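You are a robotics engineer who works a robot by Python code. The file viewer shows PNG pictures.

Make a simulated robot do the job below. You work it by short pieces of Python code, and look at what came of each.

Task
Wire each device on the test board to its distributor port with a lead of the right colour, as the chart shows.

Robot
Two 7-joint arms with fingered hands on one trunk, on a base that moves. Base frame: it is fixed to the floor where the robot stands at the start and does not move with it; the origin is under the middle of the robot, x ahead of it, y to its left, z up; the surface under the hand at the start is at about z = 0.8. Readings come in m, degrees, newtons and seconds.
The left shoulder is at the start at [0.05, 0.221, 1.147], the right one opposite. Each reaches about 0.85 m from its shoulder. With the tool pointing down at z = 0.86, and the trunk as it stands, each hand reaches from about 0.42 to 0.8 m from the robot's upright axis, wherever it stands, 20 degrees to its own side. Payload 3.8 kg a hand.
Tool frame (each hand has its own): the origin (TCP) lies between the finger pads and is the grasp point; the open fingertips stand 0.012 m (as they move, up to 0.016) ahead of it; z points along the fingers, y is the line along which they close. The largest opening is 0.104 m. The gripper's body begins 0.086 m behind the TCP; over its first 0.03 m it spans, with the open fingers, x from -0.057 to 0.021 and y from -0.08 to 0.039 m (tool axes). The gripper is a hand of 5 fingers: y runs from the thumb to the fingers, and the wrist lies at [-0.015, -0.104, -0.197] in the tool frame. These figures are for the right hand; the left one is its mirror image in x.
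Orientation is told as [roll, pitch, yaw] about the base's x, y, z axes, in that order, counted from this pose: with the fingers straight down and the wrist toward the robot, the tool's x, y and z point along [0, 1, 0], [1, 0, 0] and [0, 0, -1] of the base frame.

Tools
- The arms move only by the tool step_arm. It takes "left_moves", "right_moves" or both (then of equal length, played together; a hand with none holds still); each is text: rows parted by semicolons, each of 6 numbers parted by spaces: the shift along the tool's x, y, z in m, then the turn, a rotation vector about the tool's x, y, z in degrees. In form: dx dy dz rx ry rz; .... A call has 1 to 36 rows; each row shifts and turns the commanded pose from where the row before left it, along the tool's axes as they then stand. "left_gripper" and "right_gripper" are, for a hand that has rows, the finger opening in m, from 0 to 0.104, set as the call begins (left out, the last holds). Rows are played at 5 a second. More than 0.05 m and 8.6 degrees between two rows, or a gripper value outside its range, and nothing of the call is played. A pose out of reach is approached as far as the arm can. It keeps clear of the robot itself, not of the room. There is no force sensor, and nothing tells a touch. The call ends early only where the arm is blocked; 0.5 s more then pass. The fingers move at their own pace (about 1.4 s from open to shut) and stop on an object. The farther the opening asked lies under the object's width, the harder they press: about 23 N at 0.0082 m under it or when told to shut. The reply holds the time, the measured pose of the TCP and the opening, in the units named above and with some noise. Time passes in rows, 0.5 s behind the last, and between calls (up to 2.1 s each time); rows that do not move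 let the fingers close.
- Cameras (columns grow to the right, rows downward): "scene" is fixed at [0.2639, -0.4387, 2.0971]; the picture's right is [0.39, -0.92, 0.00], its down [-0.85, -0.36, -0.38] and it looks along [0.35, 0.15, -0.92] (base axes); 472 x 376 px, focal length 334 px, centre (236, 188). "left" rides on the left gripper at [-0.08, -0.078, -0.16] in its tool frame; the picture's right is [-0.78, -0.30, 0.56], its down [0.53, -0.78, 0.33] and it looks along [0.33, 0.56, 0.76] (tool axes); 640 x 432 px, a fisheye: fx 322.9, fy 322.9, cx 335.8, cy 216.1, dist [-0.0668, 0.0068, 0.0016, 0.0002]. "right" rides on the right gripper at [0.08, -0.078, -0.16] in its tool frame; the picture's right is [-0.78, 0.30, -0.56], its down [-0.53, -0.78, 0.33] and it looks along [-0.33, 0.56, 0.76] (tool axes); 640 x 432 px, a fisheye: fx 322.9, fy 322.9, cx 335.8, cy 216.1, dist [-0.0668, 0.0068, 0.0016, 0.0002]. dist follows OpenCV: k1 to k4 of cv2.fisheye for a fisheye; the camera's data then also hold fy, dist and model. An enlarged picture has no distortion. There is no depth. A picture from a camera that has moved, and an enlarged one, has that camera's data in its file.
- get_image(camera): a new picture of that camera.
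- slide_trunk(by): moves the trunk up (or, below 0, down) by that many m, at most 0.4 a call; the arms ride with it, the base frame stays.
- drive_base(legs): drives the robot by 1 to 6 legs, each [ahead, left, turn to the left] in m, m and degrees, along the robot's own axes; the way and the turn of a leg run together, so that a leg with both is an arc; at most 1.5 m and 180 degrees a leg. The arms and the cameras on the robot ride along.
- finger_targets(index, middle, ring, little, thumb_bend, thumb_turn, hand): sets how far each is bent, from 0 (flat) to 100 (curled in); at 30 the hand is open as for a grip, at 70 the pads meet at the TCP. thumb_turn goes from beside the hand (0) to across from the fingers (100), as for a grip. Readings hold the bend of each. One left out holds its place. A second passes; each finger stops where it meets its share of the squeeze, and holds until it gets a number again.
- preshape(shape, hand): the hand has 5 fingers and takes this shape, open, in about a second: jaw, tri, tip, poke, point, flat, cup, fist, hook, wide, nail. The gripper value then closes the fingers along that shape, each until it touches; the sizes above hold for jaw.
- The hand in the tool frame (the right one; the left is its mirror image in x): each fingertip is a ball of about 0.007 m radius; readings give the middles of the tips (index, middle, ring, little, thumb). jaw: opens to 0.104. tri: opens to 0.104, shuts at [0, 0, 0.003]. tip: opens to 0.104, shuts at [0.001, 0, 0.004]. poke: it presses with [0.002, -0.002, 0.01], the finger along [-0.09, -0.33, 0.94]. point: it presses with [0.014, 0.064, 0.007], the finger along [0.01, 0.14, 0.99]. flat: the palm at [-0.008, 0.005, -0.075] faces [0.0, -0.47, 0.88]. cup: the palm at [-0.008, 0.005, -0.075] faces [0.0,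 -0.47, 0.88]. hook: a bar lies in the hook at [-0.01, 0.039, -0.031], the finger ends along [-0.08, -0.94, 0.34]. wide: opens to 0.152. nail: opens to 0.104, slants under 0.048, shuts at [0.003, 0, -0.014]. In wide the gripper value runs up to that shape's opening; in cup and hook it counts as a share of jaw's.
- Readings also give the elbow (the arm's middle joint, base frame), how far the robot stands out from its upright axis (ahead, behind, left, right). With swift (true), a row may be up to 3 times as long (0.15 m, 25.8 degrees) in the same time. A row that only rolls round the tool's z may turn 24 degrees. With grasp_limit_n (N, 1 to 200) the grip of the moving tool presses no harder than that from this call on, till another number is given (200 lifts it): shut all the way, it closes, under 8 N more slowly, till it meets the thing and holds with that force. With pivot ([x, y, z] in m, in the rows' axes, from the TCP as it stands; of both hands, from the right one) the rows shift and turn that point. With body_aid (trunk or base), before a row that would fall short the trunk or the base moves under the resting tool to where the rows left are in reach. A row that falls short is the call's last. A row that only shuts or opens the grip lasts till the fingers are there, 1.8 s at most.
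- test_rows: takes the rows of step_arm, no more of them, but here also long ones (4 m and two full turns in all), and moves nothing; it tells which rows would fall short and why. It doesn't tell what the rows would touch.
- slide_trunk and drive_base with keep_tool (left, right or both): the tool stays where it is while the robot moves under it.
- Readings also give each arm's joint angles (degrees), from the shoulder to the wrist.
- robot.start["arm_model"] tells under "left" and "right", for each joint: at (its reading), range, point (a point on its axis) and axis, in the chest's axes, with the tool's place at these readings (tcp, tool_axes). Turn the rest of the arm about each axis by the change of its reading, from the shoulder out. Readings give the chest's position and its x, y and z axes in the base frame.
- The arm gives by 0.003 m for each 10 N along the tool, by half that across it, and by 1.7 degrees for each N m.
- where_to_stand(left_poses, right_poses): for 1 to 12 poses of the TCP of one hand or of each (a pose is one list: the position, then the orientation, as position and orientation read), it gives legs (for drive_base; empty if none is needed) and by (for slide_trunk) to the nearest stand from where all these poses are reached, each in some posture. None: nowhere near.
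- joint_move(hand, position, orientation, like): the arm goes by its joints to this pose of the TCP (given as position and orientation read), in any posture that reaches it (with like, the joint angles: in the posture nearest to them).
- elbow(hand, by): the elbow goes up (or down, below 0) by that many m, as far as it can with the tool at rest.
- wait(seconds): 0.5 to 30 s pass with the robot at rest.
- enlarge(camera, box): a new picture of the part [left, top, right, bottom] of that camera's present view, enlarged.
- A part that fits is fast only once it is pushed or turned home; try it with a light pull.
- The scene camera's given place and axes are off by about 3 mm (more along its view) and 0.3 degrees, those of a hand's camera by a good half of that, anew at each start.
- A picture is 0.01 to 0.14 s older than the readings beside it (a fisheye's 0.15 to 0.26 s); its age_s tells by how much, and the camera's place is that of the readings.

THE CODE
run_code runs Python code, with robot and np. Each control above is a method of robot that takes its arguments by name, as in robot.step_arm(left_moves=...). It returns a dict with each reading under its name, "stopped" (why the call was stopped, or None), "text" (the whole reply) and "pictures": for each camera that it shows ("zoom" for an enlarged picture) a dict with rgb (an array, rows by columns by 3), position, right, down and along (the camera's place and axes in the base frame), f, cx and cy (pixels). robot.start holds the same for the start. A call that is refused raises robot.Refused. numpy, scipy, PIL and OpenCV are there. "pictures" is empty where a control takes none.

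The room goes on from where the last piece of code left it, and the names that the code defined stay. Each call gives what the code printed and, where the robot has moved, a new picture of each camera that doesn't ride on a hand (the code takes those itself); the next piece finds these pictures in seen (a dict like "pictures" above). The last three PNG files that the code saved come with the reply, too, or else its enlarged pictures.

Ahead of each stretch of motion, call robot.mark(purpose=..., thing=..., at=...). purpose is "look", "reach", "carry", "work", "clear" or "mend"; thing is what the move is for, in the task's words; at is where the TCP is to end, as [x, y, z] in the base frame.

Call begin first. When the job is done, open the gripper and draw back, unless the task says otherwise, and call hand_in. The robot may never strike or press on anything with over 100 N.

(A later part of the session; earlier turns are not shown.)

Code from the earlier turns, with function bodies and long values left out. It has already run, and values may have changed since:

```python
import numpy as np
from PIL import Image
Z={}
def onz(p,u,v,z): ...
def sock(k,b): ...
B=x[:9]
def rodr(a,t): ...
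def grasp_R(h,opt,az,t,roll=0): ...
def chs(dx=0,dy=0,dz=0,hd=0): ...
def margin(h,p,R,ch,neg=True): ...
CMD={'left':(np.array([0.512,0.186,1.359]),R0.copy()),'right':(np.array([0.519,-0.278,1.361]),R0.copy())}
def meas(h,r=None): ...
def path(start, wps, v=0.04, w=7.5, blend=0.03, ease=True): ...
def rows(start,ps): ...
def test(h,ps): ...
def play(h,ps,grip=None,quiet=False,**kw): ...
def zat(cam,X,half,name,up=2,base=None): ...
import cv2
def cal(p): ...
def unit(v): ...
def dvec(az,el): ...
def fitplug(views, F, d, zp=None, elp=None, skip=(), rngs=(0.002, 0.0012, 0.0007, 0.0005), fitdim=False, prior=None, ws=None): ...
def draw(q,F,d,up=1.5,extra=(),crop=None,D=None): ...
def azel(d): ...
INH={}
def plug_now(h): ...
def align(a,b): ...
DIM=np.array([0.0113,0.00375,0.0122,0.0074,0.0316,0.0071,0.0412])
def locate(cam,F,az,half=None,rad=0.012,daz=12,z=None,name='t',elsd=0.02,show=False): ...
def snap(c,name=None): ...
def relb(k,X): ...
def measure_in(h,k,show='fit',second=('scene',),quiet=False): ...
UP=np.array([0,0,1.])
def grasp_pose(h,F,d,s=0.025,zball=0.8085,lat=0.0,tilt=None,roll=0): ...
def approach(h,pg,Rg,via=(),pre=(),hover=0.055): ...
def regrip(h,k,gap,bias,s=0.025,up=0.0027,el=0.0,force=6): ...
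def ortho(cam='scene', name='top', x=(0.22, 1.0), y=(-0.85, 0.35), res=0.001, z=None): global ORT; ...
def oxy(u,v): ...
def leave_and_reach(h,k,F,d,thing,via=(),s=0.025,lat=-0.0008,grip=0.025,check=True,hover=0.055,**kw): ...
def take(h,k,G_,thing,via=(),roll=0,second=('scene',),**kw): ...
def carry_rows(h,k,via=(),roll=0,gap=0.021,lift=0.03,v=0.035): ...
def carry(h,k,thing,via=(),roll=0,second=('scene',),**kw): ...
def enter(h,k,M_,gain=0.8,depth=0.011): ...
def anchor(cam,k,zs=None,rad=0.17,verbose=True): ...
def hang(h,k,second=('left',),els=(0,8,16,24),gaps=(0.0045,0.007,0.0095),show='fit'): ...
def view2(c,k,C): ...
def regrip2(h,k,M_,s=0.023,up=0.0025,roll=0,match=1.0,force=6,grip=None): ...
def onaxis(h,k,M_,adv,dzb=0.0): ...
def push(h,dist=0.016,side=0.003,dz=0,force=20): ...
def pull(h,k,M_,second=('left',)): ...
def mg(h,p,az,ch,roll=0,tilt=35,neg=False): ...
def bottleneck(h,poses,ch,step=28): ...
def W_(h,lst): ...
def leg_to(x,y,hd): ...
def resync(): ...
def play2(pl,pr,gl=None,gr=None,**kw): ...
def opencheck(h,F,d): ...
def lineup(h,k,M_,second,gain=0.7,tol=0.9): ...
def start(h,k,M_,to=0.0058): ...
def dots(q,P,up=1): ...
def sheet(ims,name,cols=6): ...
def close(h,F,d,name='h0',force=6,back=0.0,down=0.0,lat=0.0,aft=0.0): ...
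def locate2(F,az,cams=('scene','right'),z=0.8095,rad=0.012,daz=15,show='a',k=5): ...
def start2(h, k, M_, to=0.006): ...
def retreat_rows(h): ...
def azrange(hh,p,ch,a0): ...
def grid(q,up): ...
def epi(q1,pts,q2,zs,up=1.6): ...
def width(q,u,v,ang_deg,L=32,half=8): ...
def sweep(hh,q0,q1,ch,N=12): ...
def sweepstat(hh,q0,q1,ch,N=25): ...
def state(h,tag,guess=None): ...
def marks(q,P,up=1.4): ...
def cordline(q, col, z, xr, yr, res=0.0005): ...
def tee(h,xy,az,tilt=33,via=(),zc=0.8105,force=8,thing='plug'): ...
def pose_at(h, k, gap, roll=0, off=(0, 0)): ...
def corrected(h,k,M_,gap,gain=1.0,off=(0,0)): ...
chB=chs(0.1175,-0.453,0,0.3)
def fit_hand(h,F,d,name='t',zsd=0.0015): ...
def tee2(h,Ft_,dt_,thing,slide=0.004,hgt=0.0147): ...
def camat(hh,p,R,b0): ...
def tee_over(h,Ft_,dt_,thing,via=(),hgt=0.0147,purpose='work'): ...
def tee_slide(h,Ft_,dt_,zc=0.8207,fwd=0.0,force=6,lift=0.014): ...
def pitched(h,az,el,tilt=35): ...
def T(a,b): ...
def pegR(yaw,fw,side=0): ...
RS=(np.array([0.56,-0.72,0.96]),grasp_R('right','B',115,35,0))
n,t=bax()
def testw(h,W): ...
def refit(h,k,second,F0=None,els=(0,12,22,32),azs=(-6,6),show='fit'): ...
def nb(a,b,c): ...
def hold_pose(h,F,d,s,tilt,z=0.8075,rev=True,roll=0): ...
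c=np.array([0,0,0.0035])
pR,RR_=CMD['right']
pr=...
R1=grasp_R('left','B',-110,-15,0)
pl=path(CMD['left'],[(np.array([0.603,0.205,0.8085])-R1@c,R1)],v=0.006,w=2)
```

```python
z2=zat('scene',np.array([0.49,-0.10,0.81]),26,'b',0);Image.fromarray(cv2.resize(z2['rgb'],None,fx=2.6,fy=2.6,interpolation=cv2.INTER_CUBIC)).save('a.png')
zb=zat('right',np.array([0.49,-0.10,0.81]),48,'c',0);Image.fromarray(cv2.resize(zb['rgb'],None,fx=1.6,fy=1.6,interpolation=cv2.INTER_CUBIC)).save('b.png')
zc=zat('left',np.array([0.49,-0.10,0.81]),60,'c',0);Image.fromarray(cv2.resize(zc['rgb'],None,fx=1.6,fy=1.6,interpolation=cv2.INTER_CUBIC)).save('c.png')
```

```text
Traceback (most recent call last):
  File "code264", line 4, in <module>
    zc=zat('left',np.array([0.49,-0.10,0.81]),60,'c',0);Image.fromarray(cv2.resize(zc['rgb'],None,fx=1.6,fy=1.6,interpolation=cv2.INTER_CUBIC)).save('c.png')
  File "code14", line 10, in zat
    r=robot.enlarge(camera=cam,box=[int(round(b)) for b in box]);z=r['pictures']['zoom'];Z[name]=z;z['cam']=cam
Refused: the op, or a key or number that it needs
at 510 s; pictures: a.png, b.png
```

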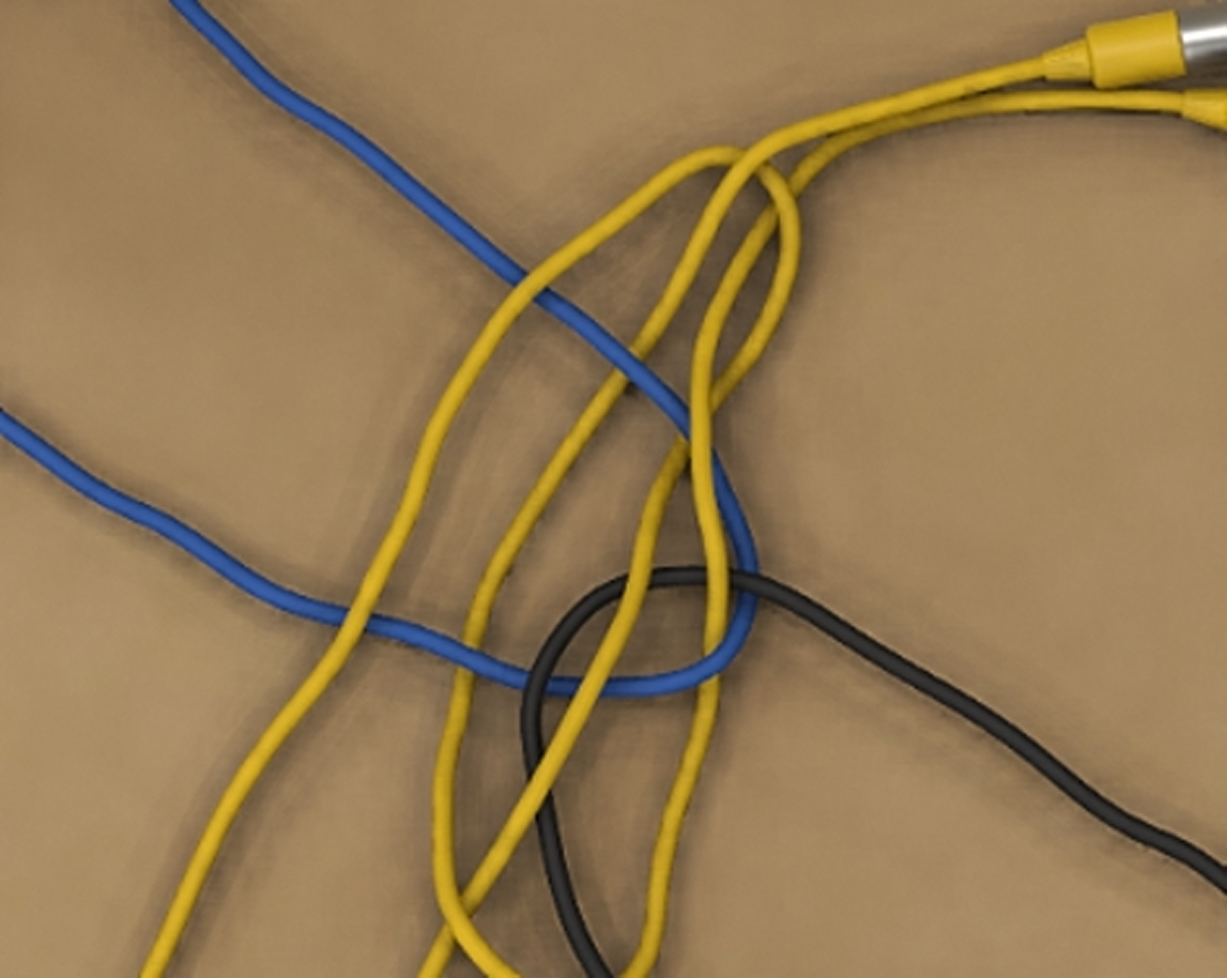

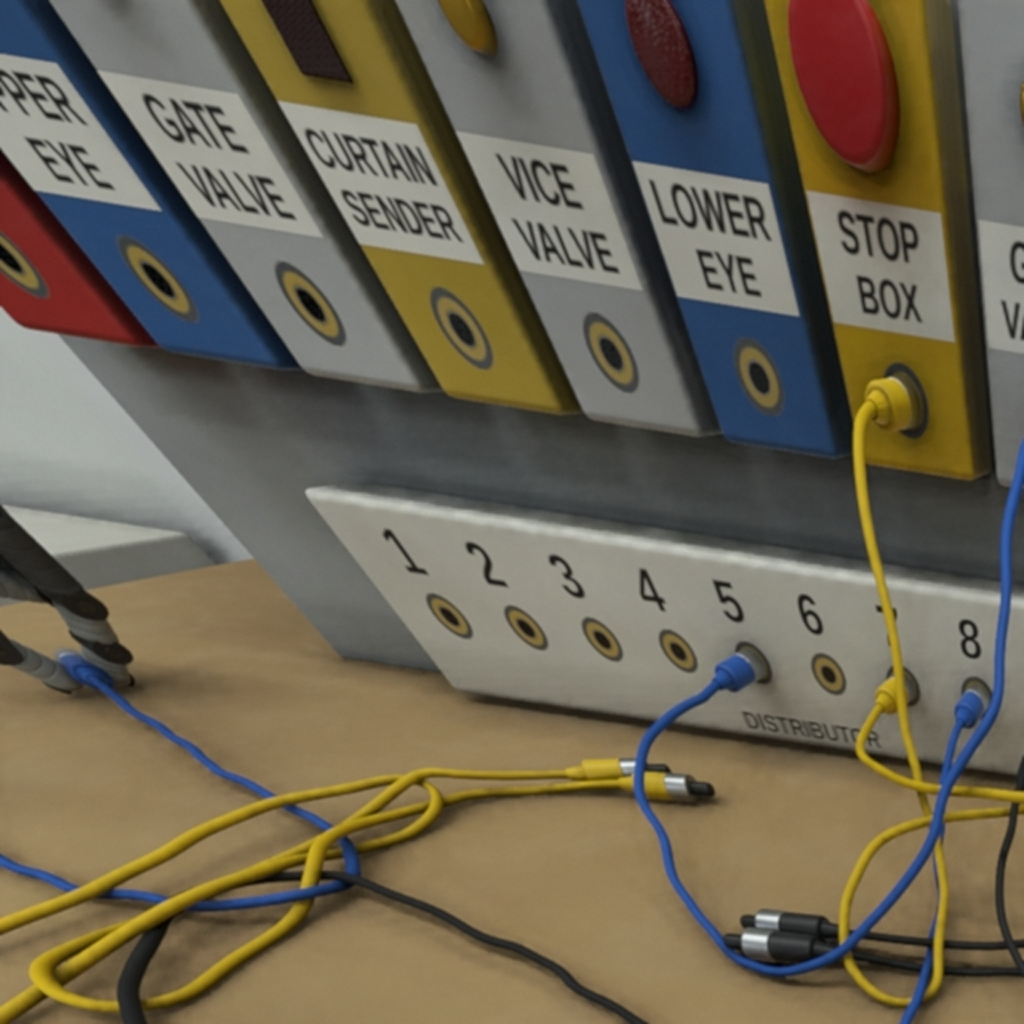

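```python
chC=chs(0.03,-0.05,0,7);chM=chs(0.05,-0.15,0,7)
def S(k):return tuple(np.round(sock(k,B)-0.022*n,3))
J={'y3a':((0.618,-0.15,0.812),-60),'y3b':((0.617,-0.18,0.812),-80),'k1b':((0.39,-0.17,0.812),-120),'y2L':((0.285,-0.047,0.812),-180),'y2R':((0.28,-0.075,0.812),-195),'b2-1':((0.603,0.205,0.812),70),'b2-2':((0.463,0.095,0.812),80),'k2':((0.50,-0.35,0.812),95),'k1a':((0.39,-0.62,0.812),-94),'b3b':((0.68,-0.61,0.812),-32)}
for k_ in[1,2,3,4,6,'DOOR','UPPER','GATE','SENDER','VICE','LOWER']:J[k_]=(S(k_),7)
for nm,(p,az) in J.items():print(nm,' '.join('%s:%s/%s'%(cn,int(mg('left',p,az,ch)),int(mg('right',p,az,ch))) for cn,ch in[('B',chB),('M',chM),('C',chC)]))
```

```text
y3a B:42/-1 M:39/-1 C:19/-1
y3b B:50/-1 M:39/-1 C:18/-1
k1b B:35/-1 M:37/24 C:45/23
y2L B:35/-1 M:45/48 C:51/42
y2R B:33/-1 M:45/35 C:39/32
b2-1 B:-1/-1 M:-1/-1 C:-1/9
b2-2 B:21/-1 M:15/27 C:5/45
k2 B:14/37 M:-1/37 C:-1/51
k1a B:32/21 M:-1/19 C:-1/24
b3b B:-1/21 M:-1/30 C:-1/-1
1 B:39/-1 M:21/-1 C:-1/14
2 B:35/-1 M:7/-1 C:-1/24
3 B:31/-1 M:-1/15 C:-1/30
4 B:28/-1 M:-1/25 C:-1/28
6 B:26/-1 M:-1/28 C:-1/35
DOOR B:37/-1 M:27/-1 C:23/-1
UPPER B:30/-1 M:25/-1 C:10/17
GATE B:26/-1 M:18/11 C:-1/26
SENDER B:24/-1 M:-1/23 C:-1/27
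VICE B:24/-1 M:-1/26 C:-1/30
LOWER B:22/-1 M:-1/28 C:-1/29
at 510 s; pictures: none, as the robot has not moved
```

```python
for nm,p in[('k2',(0.50,-0.35,0.815)),('b2-2',(0.463,0.095,0.815)),('b2-1',(0.52,0.19,0.815)),('y2',(0.30,-0.06,0.815)),('k1a',(0.39,-0.6,0.815))]:
    print(nm,azrange('left',np.array(p),chB,-30 if nm not in('y2','k1a') else -120))
for p,az in[((0.55,0.205,0.812),80),((0.52,0.21,0.812),86)]:print(p,int(mg('right',p,az,chC)),int(mg('left',p,az,chB)))
```

```text
k2 [-280, 220]
b2-2 [-110, 110]
b2-1 [-70, 80]
y2 [-330, -10]
k1a [-210, -20]
(0.55, 0.205, 0.812) 20 -1
(0.52, 0.21, 0.812) 23 -1
at 510 s; pictures: none, as the robot has not moved
```

```python
pR,RR_=CMD['right'];pr=path(CMD['right'],[(pR+[-0.003,-0.075,0],grasp_R('right','B',86,30,0))],v=0.018);print(test('right',pr)['text'].split('\n')[0])
robot.mark(purpose='work',thing='black lead, drawn out of the heap',at=pr[-1][0].tolist())
r=play('right',pr)
ortho(x=(0.22,0.76),y=(-0.42,0.25),res=0.0006,name='top')
```

```text
every row is in reach
right t 514.3 pos [ 0.3927 -0.6246  0.8138] err mm [0.7 0.4 1.8] rot [ 0.2 -0.2 -0.2] open 0.0072 q [31.3, 84.9, -90.8, 135.0, -28.3, -32.0, 132.0]
at 515 s; pictures: scene, top.png
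```

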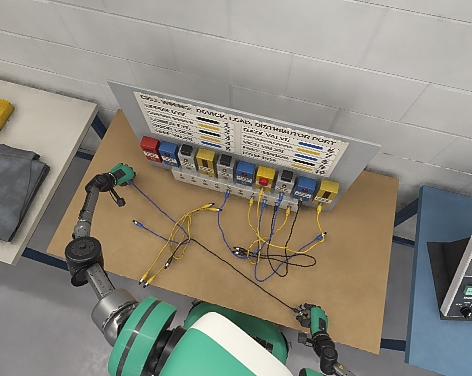

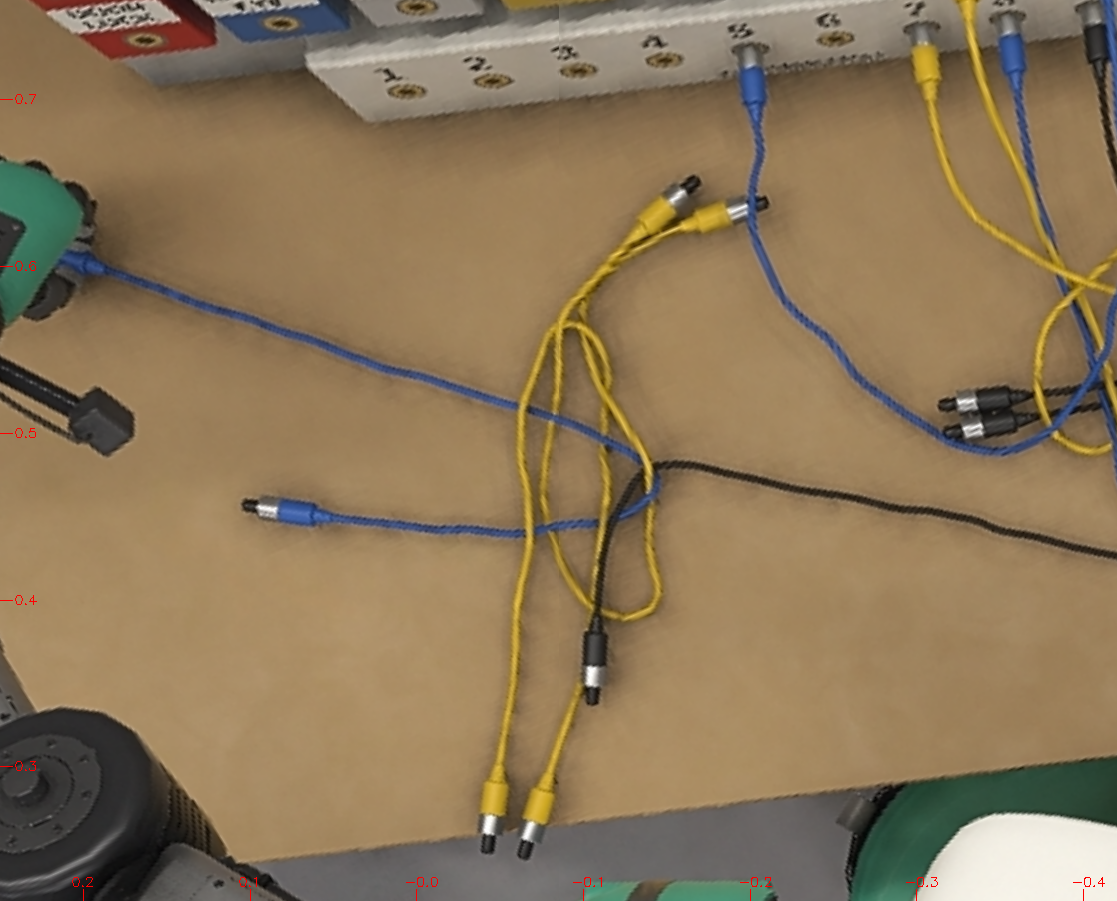

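```python
Fa,da=locate2(np.array([0.645,-0.162,0.8095]),-48,show='a',k=4)
Fb,db=locate2(np.array([0.637,-0.199,0.8095]),-80,show='b',k=4)
```

```text
scene F [ 0.6446 -0.1604  0.8095] [-45.5  -4.5] ql 0.94
right anchor [4] [0.5 0.8 0. ] [ 0.11 -0.12 -0.05] cost 0.2
F [ 0.6445 -0.1605  0.8097] [-45.4  -4.6] ql 0.74
scene F [ 0.6353 -0.2     0.8095] [-73.4  -1.4] ql 0.87
right anchor [] [ 0.   1.  -0.5] [ 0.04 -0.03  0.07] cost 0.0
F [ 0.636  -0.1996  0.8071] [-73.9  -0.2] ql 0.64
at 522 s; pictures: a.png, b.png
```

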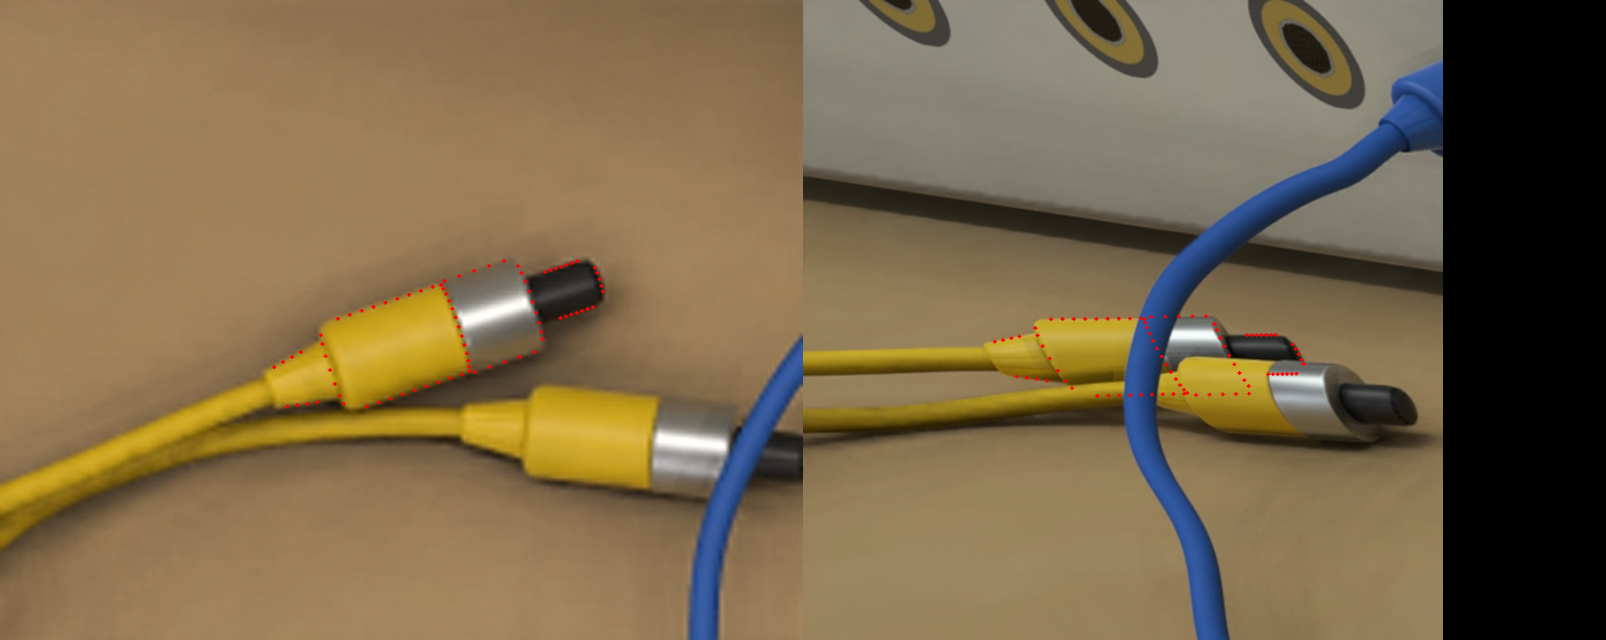

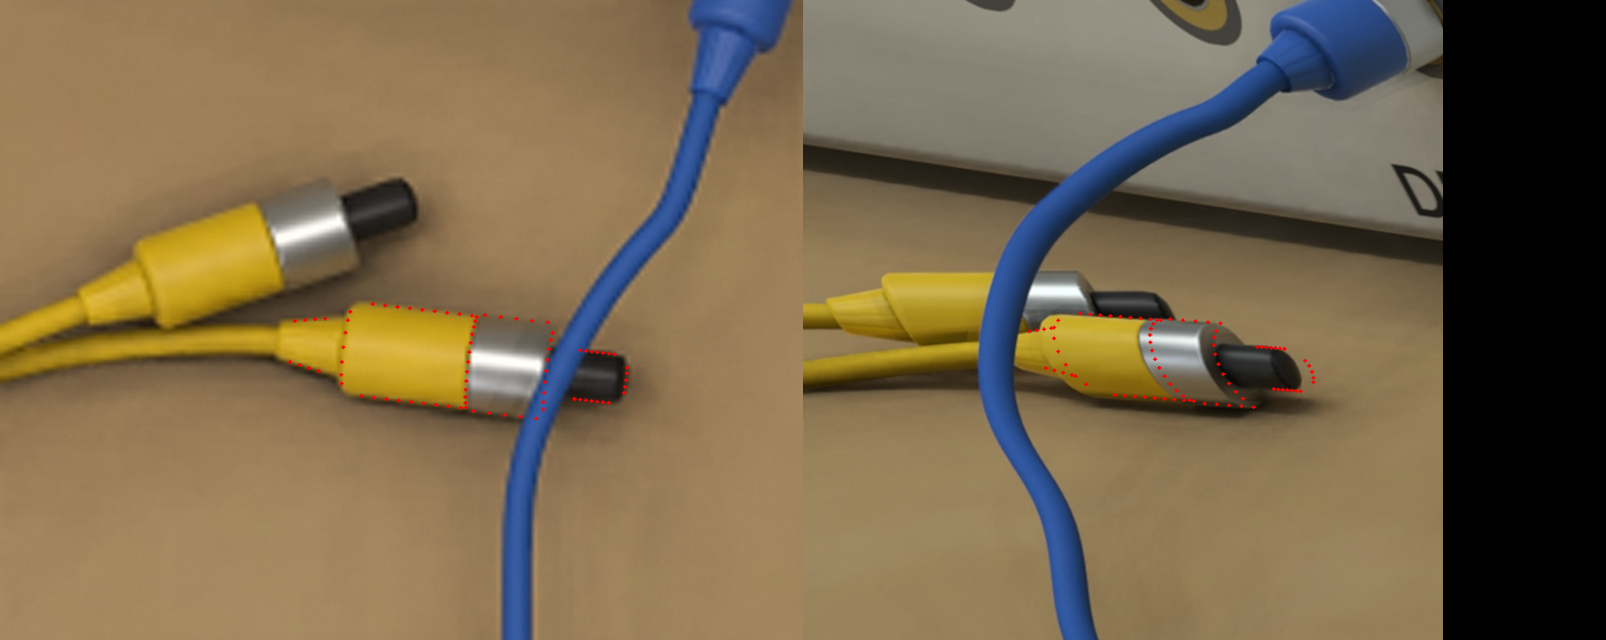

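```python
h='left';Fa=np.array([0.6445,-0.1604,0.8097]);da=dvec(np.radians(-45.4),0)
pg0,Rg=grasp_pose(h,Fa,da,s=-0.009,lat=0.0055,zball=0.8085,tilt=33)
pL,RL=CMD['left'];pR,RR_=CMD['right']
pl=[(pL,RL),(pL+0.003*UP,RL)]+path((pL+0.003*UP,RL),[(pL+[-0.005,-0.01,0.05],RL),(np.array([0.59,0.0,0.91]),grasp_R(h,'B',-75,15,0)),(pg0+0.05*UP+[-0.005,0.005,0],Rg),(pg0+0.03*UP,Rg)],v=0.04,blend=0.02);pl+=[pl[-1]]
pr=[(pR,RR_),(pR+0.003*UP,RR_)]+path((pR+0.003*UP,RR_),[(pR+[0.01,-0.005,0.05],RR_),RS],v=0.03,blend=0.02)
N=max(len(pl),len(pr));pr+=[pr[-1]]*(N-len(pr))
tx=robot.test_rows(left_moves=rows(CMD['left'],pl),right_moves=rows(CMD['right'],pr))['text'];print(N,tx)
if tx.startswith('every'):
    robot.mark(purpose='clear',thing='blue and black plugs',at=(pL+0.05*UP).tolist());play2(pl[:2],pr[:2],gl=0.022,gr=0.023)
    robot.mark(purpose='reach',thing='front plug of a yellow lead',at=pg0.tolist());r=play2(pl[2:],pr[2:])
    F1,d1,im1=fit_hand(h,Fa,dvec(np.radians(-45.4),np.radians(-4.5)),zsd=0.0004);F2,d2,im2=fit_hand(h,np.array([0.6353,-0.2,0.8095]),dvec(np.radians(-73.4),0),zsd=0.0004);sheet([im1,im2],'g',2)
```

```text
17 every row is in reach
left fingertips at the last pose, as now bent (base frame): [[0.664, -0.159, 0.841], [0.625, -0.136, 0.888], [0.61, -0.125, 0.884], [0.601, -0.116, 0.882], [0.648, -0.17, 0.841]]
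right fingertips at the last pose, as now bent (base frame): [[0.568, -0.713, 0.957], [0.576, -0.758, 1.004], [0.582, -0.775, 1.0], [0.586, -0.787, 0.997], [0.548, -0.724, 0.959]]
left t 525.7 pos [0.6028 0.2039 0.8133] err mm [ 0.1 -0.2 -1.6] rot [-0.5  0.2  0.3] open 0.0226 q [56.8, 68.2, -82.7, 41.3, 140.2, -33.8, -82.3] 
right t 525.7 pos [ 0.3938 -0.6245  0.8164] err mm [1.8 0.5 1.4] rot [-0.  -0.2 -0.3] open 0.023 q [31.5, 85.1, -90.7, 135.4, -27.6, -32.2, 131.4] 
left t 529.5 pos [ 0.6539 -0.1611  0.8431] err mm [0.5 0.5 1.7] rot [-0.6 -0.1  0. ] open 0.0204 q [59.5, 67.1, -89.6, 104.6, 12.6, -44.2, 133.1] 
right t 529.5 pos [ 0.5611 -0.7183  0.9612] err mm [1.1 1.7 1.2] rot [ 0.1 -0.2  0. ] open 0.0237 q [32.7, 79.2, -42.2, 101.7, 121.4, -48.5, -14.0] 
fit [ 0.6448 -0.159   0.8097] [-47.6  -1.7] ql 0.21
fit [ 0.6405 -0.2006  0.8099] [-68.5  -0.9] ql 0.62
at 529 s; pictures: scene, g.png
```

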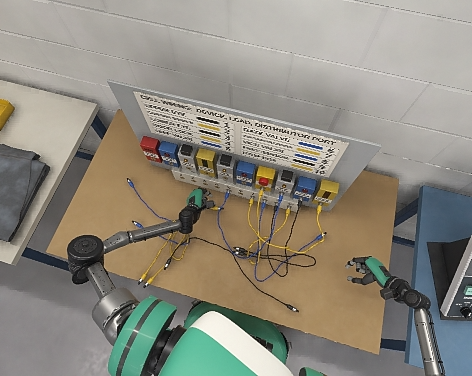

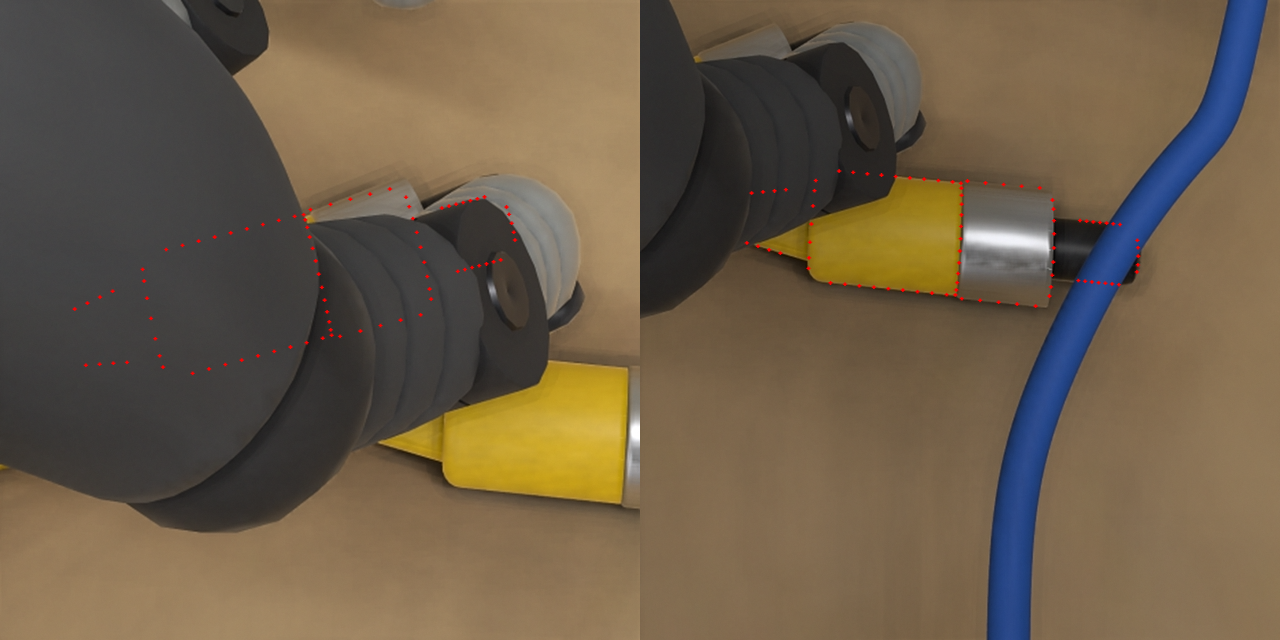

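```python
Fa=np.array([0.6450,-0.1598,0.8097]);da=dvec(np.radians(-46),0)
def gp(s,lat,z,tilt=33):return grasp_pose(h,Fa*[1,1,0]+[0,0,0.80],da,s=s,lat=lat,zball=z,tilt=tilt)
Wp=[gp(-0.016,0.0085,0.825),gp(-0.016,0.0085,0.814),gp(-0.016,0.0085,0.8088),gp(-0.013,0.003,0.8085),gp(-0.008,-0.0015,0.8085),gp(0.001,-0.002,0.8085),gp(0.011,-0.002,0.8085),gp(0.0215,-0.0012,0.8078),gp(0.022,0.0,0.8068),gp(0.022,0.0,0.8068)]
r=play(h,Wp);G_=opencheck(h,Fa,dvec(np.radians(-46),np.radians(-3)));q,_=snap('left','l')
```

```text
left t 531.5 pos [ 0.6287 -0.1462  0.8128] err mm [ 0.3 -3.6  3.1] rot [-0.6 -0.1  0.1] open 0.0207 q [55.8, 69.3, -91.4, 104.1, 4.9, -40.3, 139.4] 
open: s 19.4 up 1.7 lat 1.4 | pitch 0.3 yaw 5.4 | F(d,u,y) [21.2 -1.1  3.3] ql 0.80
at 532 s; pictures: scene, g.png, l.png
```

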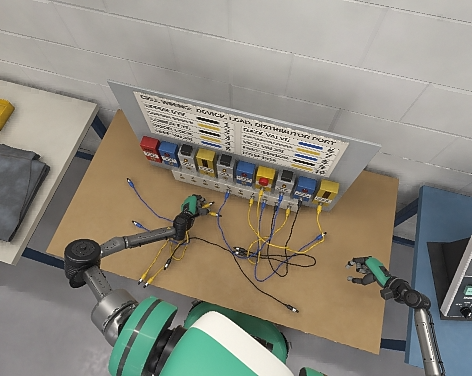

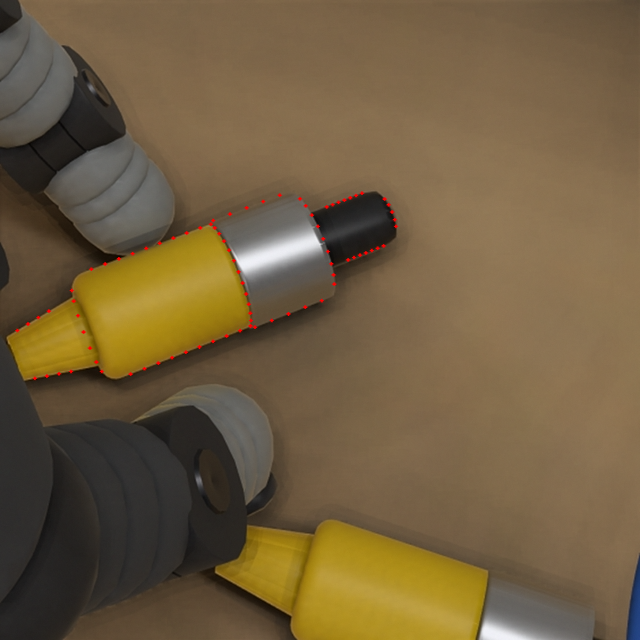

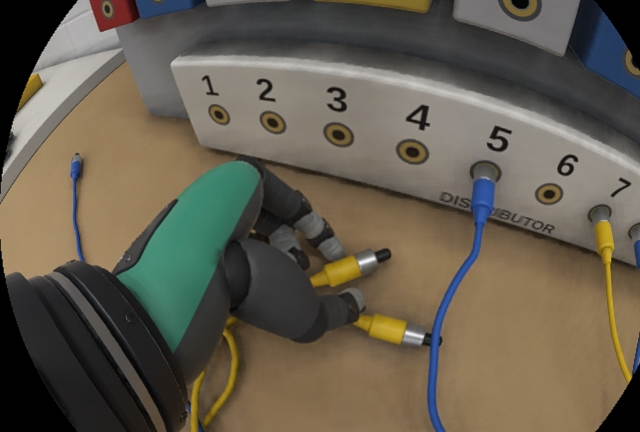

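```python
F,d=G_;dn=unit(np.r_[d[:2],0]);p0,Ra=CMD[h];Rn=rodr([0,0,1],np.radians(3))@Ra;p1=p0+0.0005*Ra[:,1]-0.0012*dn
play(h,[(p1+0.001*UP,Rn),(p1,Rn),(p1,Rn)],grip=0.0,grasp_limit_n=4,quiet=True);p,R=meas(h);INH[h]=(R.T@(F-p),R.T@d)
im=state(h,'closed');Fb,db,_,i2,_=locate('left',np.array([0.617,-0.195]),-80,rad=0.015,daz=15);sheet([im,i2],'g',2)
```

```text
closed s 22.8 up 2.6 lat -1.9 | pitch -0.6 yaw 2.9 | F(d,u,y) [24.9 -0.5 -0.7] ql 0.51 z 0.8119 cmd 0.8097 [-0.001   0.0114  0.0038] [-0.0005 -0.0134  0.0025]
left F [ 0.6129 -0.2078  0.8098] [-80.4  -0.7] ql 0.76
at 533 s; pictures: scene, g.png
```

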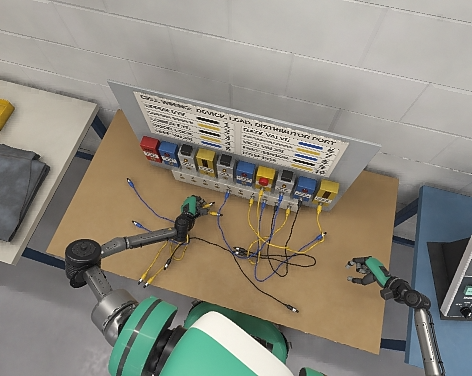

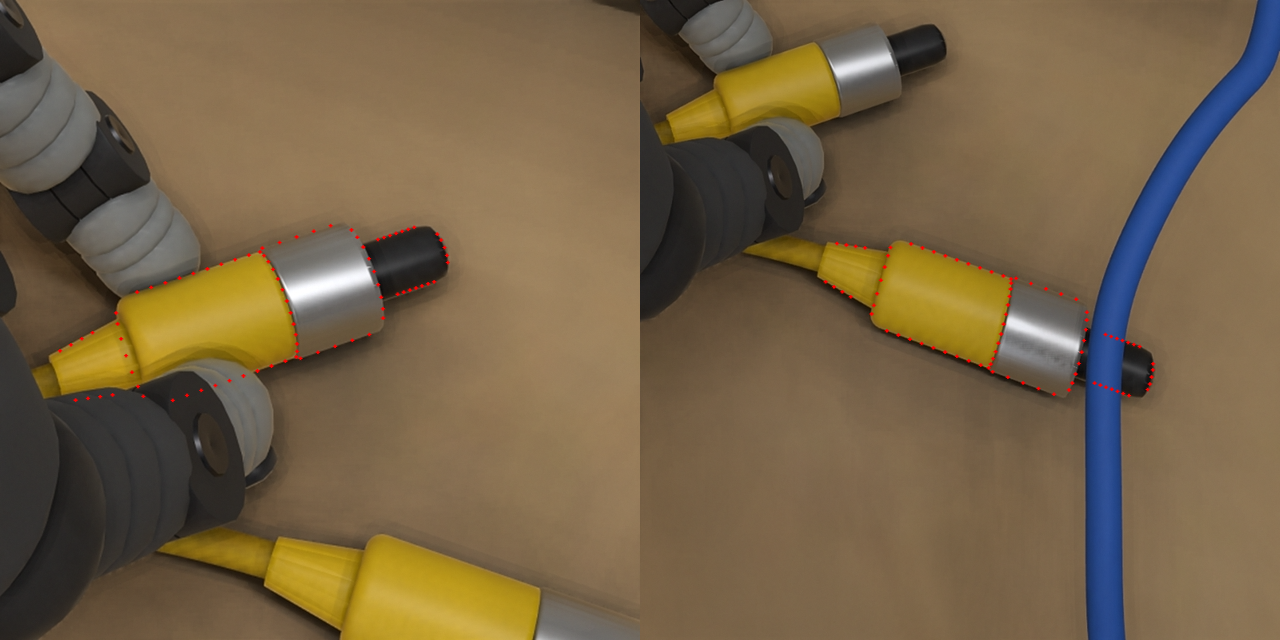

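```python
dnb=unit(np.r_[db[:2],0]);p0,Ra=CMD[h]
tee_over(h,Fb-0.0035*dnb,dnb,'yellow plug',via=[(p0+0.022*UP,Ra)])
im=state(h,'over');Fb2,db2,i2=fit_hand(h,Fb,db,zsd=0.0004);sheet([im,i2],'g',2)
```

```text
over s 23.1 up 0.4 lat -1.2 | pitch -0.5 yaw -1.0 | F(d,u,y) [25.1 -2.7 -1.6] ql 0.56 z 0.8395 cmd 0.8369 [-0.002   0.0123  0.0052] [ 0.0008 -0.0127  0.0032]
fit [ 0.6194 -0.2107  0.8098] [-76.5   2.9] ql 0.26
at 535 s; pictures: scene, g.png
```

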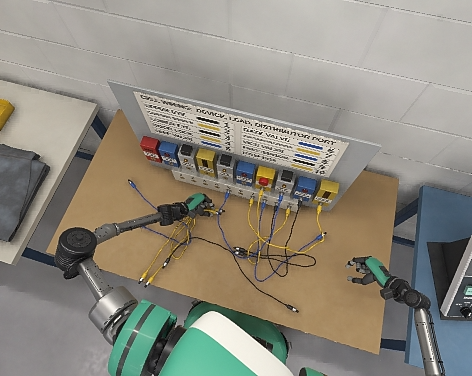

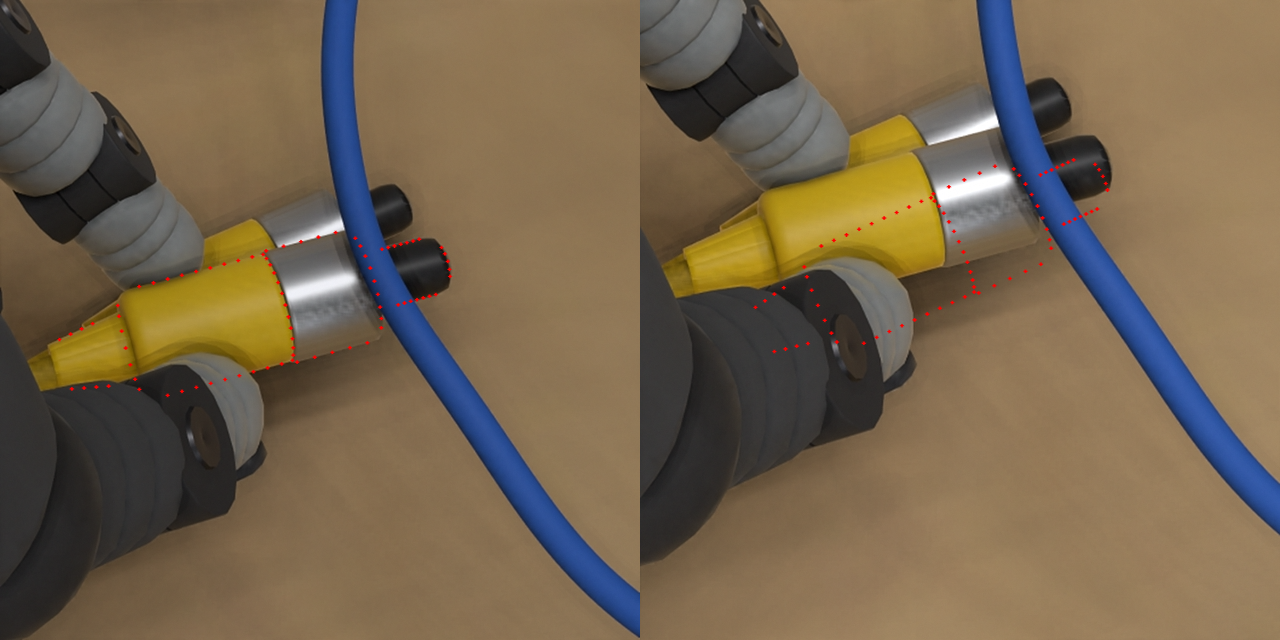

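```python
q=cal(Z['h0']);tip=onz(q,410,206,0.8095);print(tip);best=None
for az in(-78,-72,-66):
    d0=dvec(np.radians(az),0);o_=fitplug([q],tip-DIM[0]*d0,d0,zp=(0.8095,0.0002),elp=(0,0.01),rngs=(0.001,0.0007,0.0005))
    print(az,o_[0],azel(o_[1]),o_[2])
    if best is None or o_[2]>best[2]:best=o_
sheet([draw(q,best[0],best[1],1)],'g')
```

```text
[ 0.6354 -0.2214  0.8095]
-78 [ 0.6332 -0.2094  0.8095] [-75.7   0.8] 0.36904761904761907
-72 [ 0.6326 -0.2098  0.8094] [-69.5  -0.9] 0.39285714285714285
-66 [ 0.6304 -0.211   0.8095] [-66.   -0.2] 0.21428571428571427
at 535 s; pictures: g.png
```

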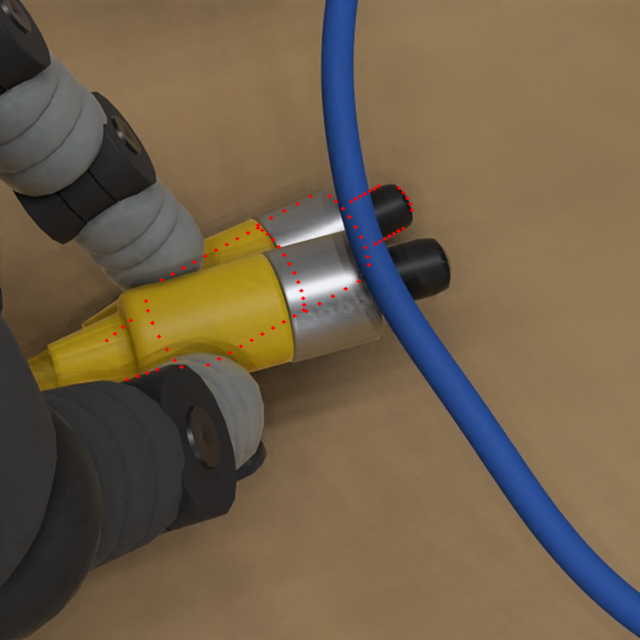

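```python
Fb=np.array([0.6328,-0.2097,0.8095]);dnb=dvec(np.radians(-73),0)
im=tee_slide(h,Fb-0.002*dnb,dnb,zc=0.8207,force=5,lift=0.008);sheet([im],'g');q,_=snap('left','l')
```

```text
z 0.8226
lifted s 22.9 up 0.4 lat -1.7 | pitch -1.5 yaw 0.8 | F(d,u,y) [24.9 -3.  -1.4] ql 0.46 z 0.8302 cmd 0.8287 [-0.0011  0.0109  0.0039] [-0.0002 -0.0131  0.0036]
at 541 s; pictures: scene, g.png, l.png
```

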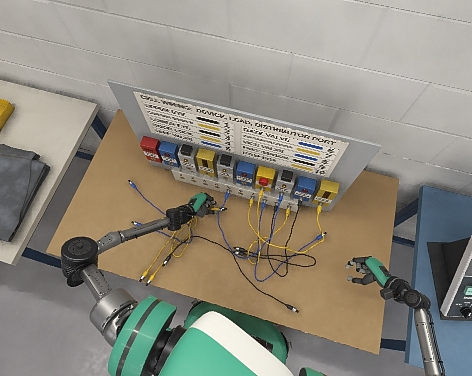

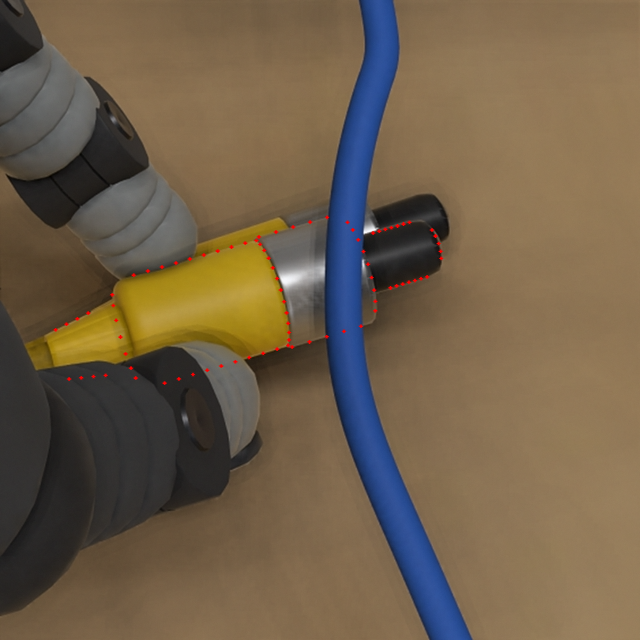

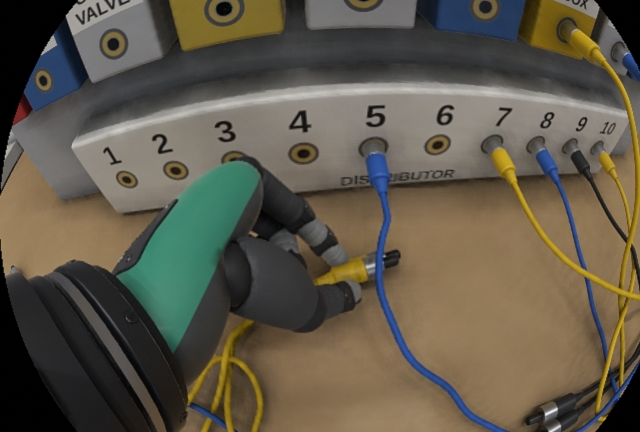

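```python
q=cal(Z['h0']);tip=onz(q,449,215,0.8095);Fp,dp=plug_now(h);print('twin tip',tip,'held ring',Fp,azel(dp),'held tip',Fp+DIM[0]*dp)
zb=zat('right',np.array([0.62,-0.17,0.815]),22,'c',0);z2=zat('scene',np.array([0.61,-0.16,0.815]),16,'b',0)
Image.fromarray(np.hstack([cv2.resize(zb['rgb'],(800,800),interpolation=cv2.INTER_CUBIC),cv2.resize(z2['rgb'],(1004,800),interpolation=cv2.INTER_CUBIC)])).save('a.png')
```

```text
twin tip [ 0.6513 -0.2245  0.8095] held ring [ 0.6321 -0.2087  0.8269] [-70.8  -2.1] held tip [ 0.6358 -0.2193  0.8265]
at 541 s; pictures: a.png
```

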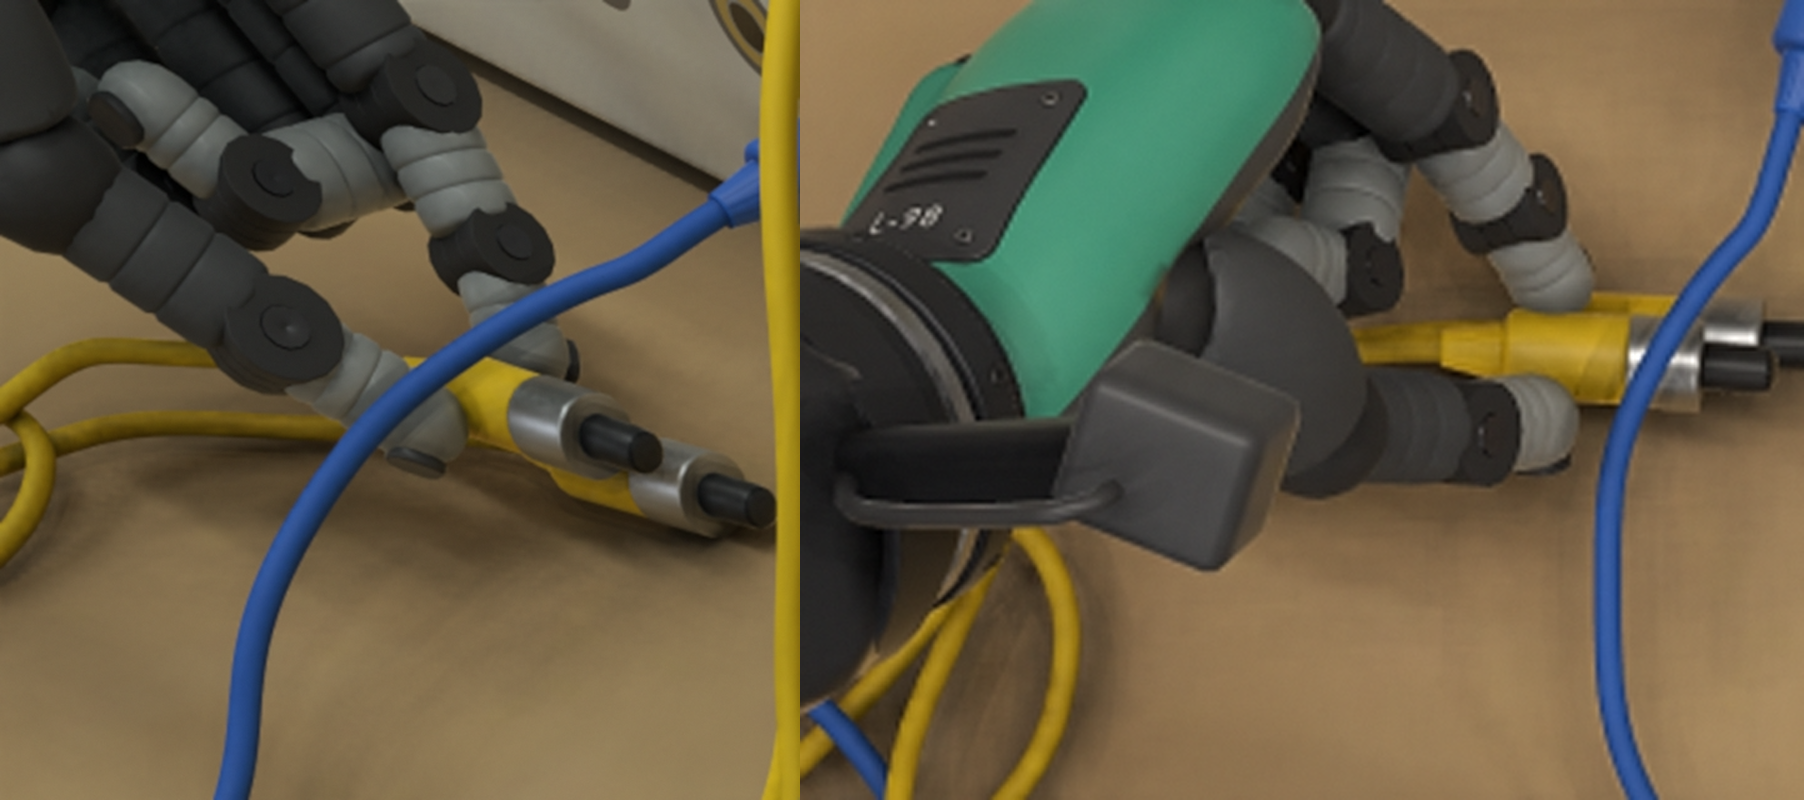

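```python
p0,Ra=CMD[h];Fp,dp=plug_now(h);dn=unit(np.r_[dp[:2],0]);G=lambda az:grasp_R(h,'B',az,33,0)
ps=[(p0-0.012*dn+0.002*UP,Ra),(p0-0.032*dn+[0.005,0,0.002],G(-68))]
ps+=path(ps[-1],[(np.array([0.634,-0.125,0.822]),G(-56)),(np.array([0.636,-0.10,0.8125]),G(-48)),(np.array([0.625,-0.03,0.8115]),G(-10)),(np.array([0.588,0.035,0.8115]),G(28))],v=0.022,w=8,blend=0.012,ease=False)
ps+=[(ps[-1][0]-0.0015*UP,ps[-1][1])]*2
tx=test(h,ps)['text'];print(len(ps),tx.split('\n')[0])
if tx.startswith('every'):
    robot.mark(purpose='carry',thing='yellow plug, along the table toward DOOR LOCK',at=ps[-1][0].tolist())
    r=play(h,ps,grip=0.0,grasp_limit_n=4);im=state(h,'dragged');sheet([im],'g')
    ortho(cam='left',x=(0.48,0.66),y=(-0.06,0.16),res=0.00025,name='a',z=0.8045);ortho(x=(0.22,0.76),y=(-0.42,0.28),res=0.0006,name='top')
```

```text
17 every row is in reach
left t 544.1 pos [0.587  0.0336 0.8119] err mm [-1.  -1.4  1.9] rot [-0.5 -0.1  0.4] open 0.0068 q [46.8, 61.0, -73.6, 89.9, 24.5, -88.7, 170.4] 
dragged s 23.4 up 1.6 lat -2.5 | pitch 2.0 yaw 2.8 | F(d,u,y) [25.4 -0.4 -1.4] ql 0.52 z 0.8119 cmd 0.8100 [-0.0011  0.0109  0.0039] [-0.0009 -0.0145  0.0041]
at 544 s; pictures: scene, g.png, a.png, top.png
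```

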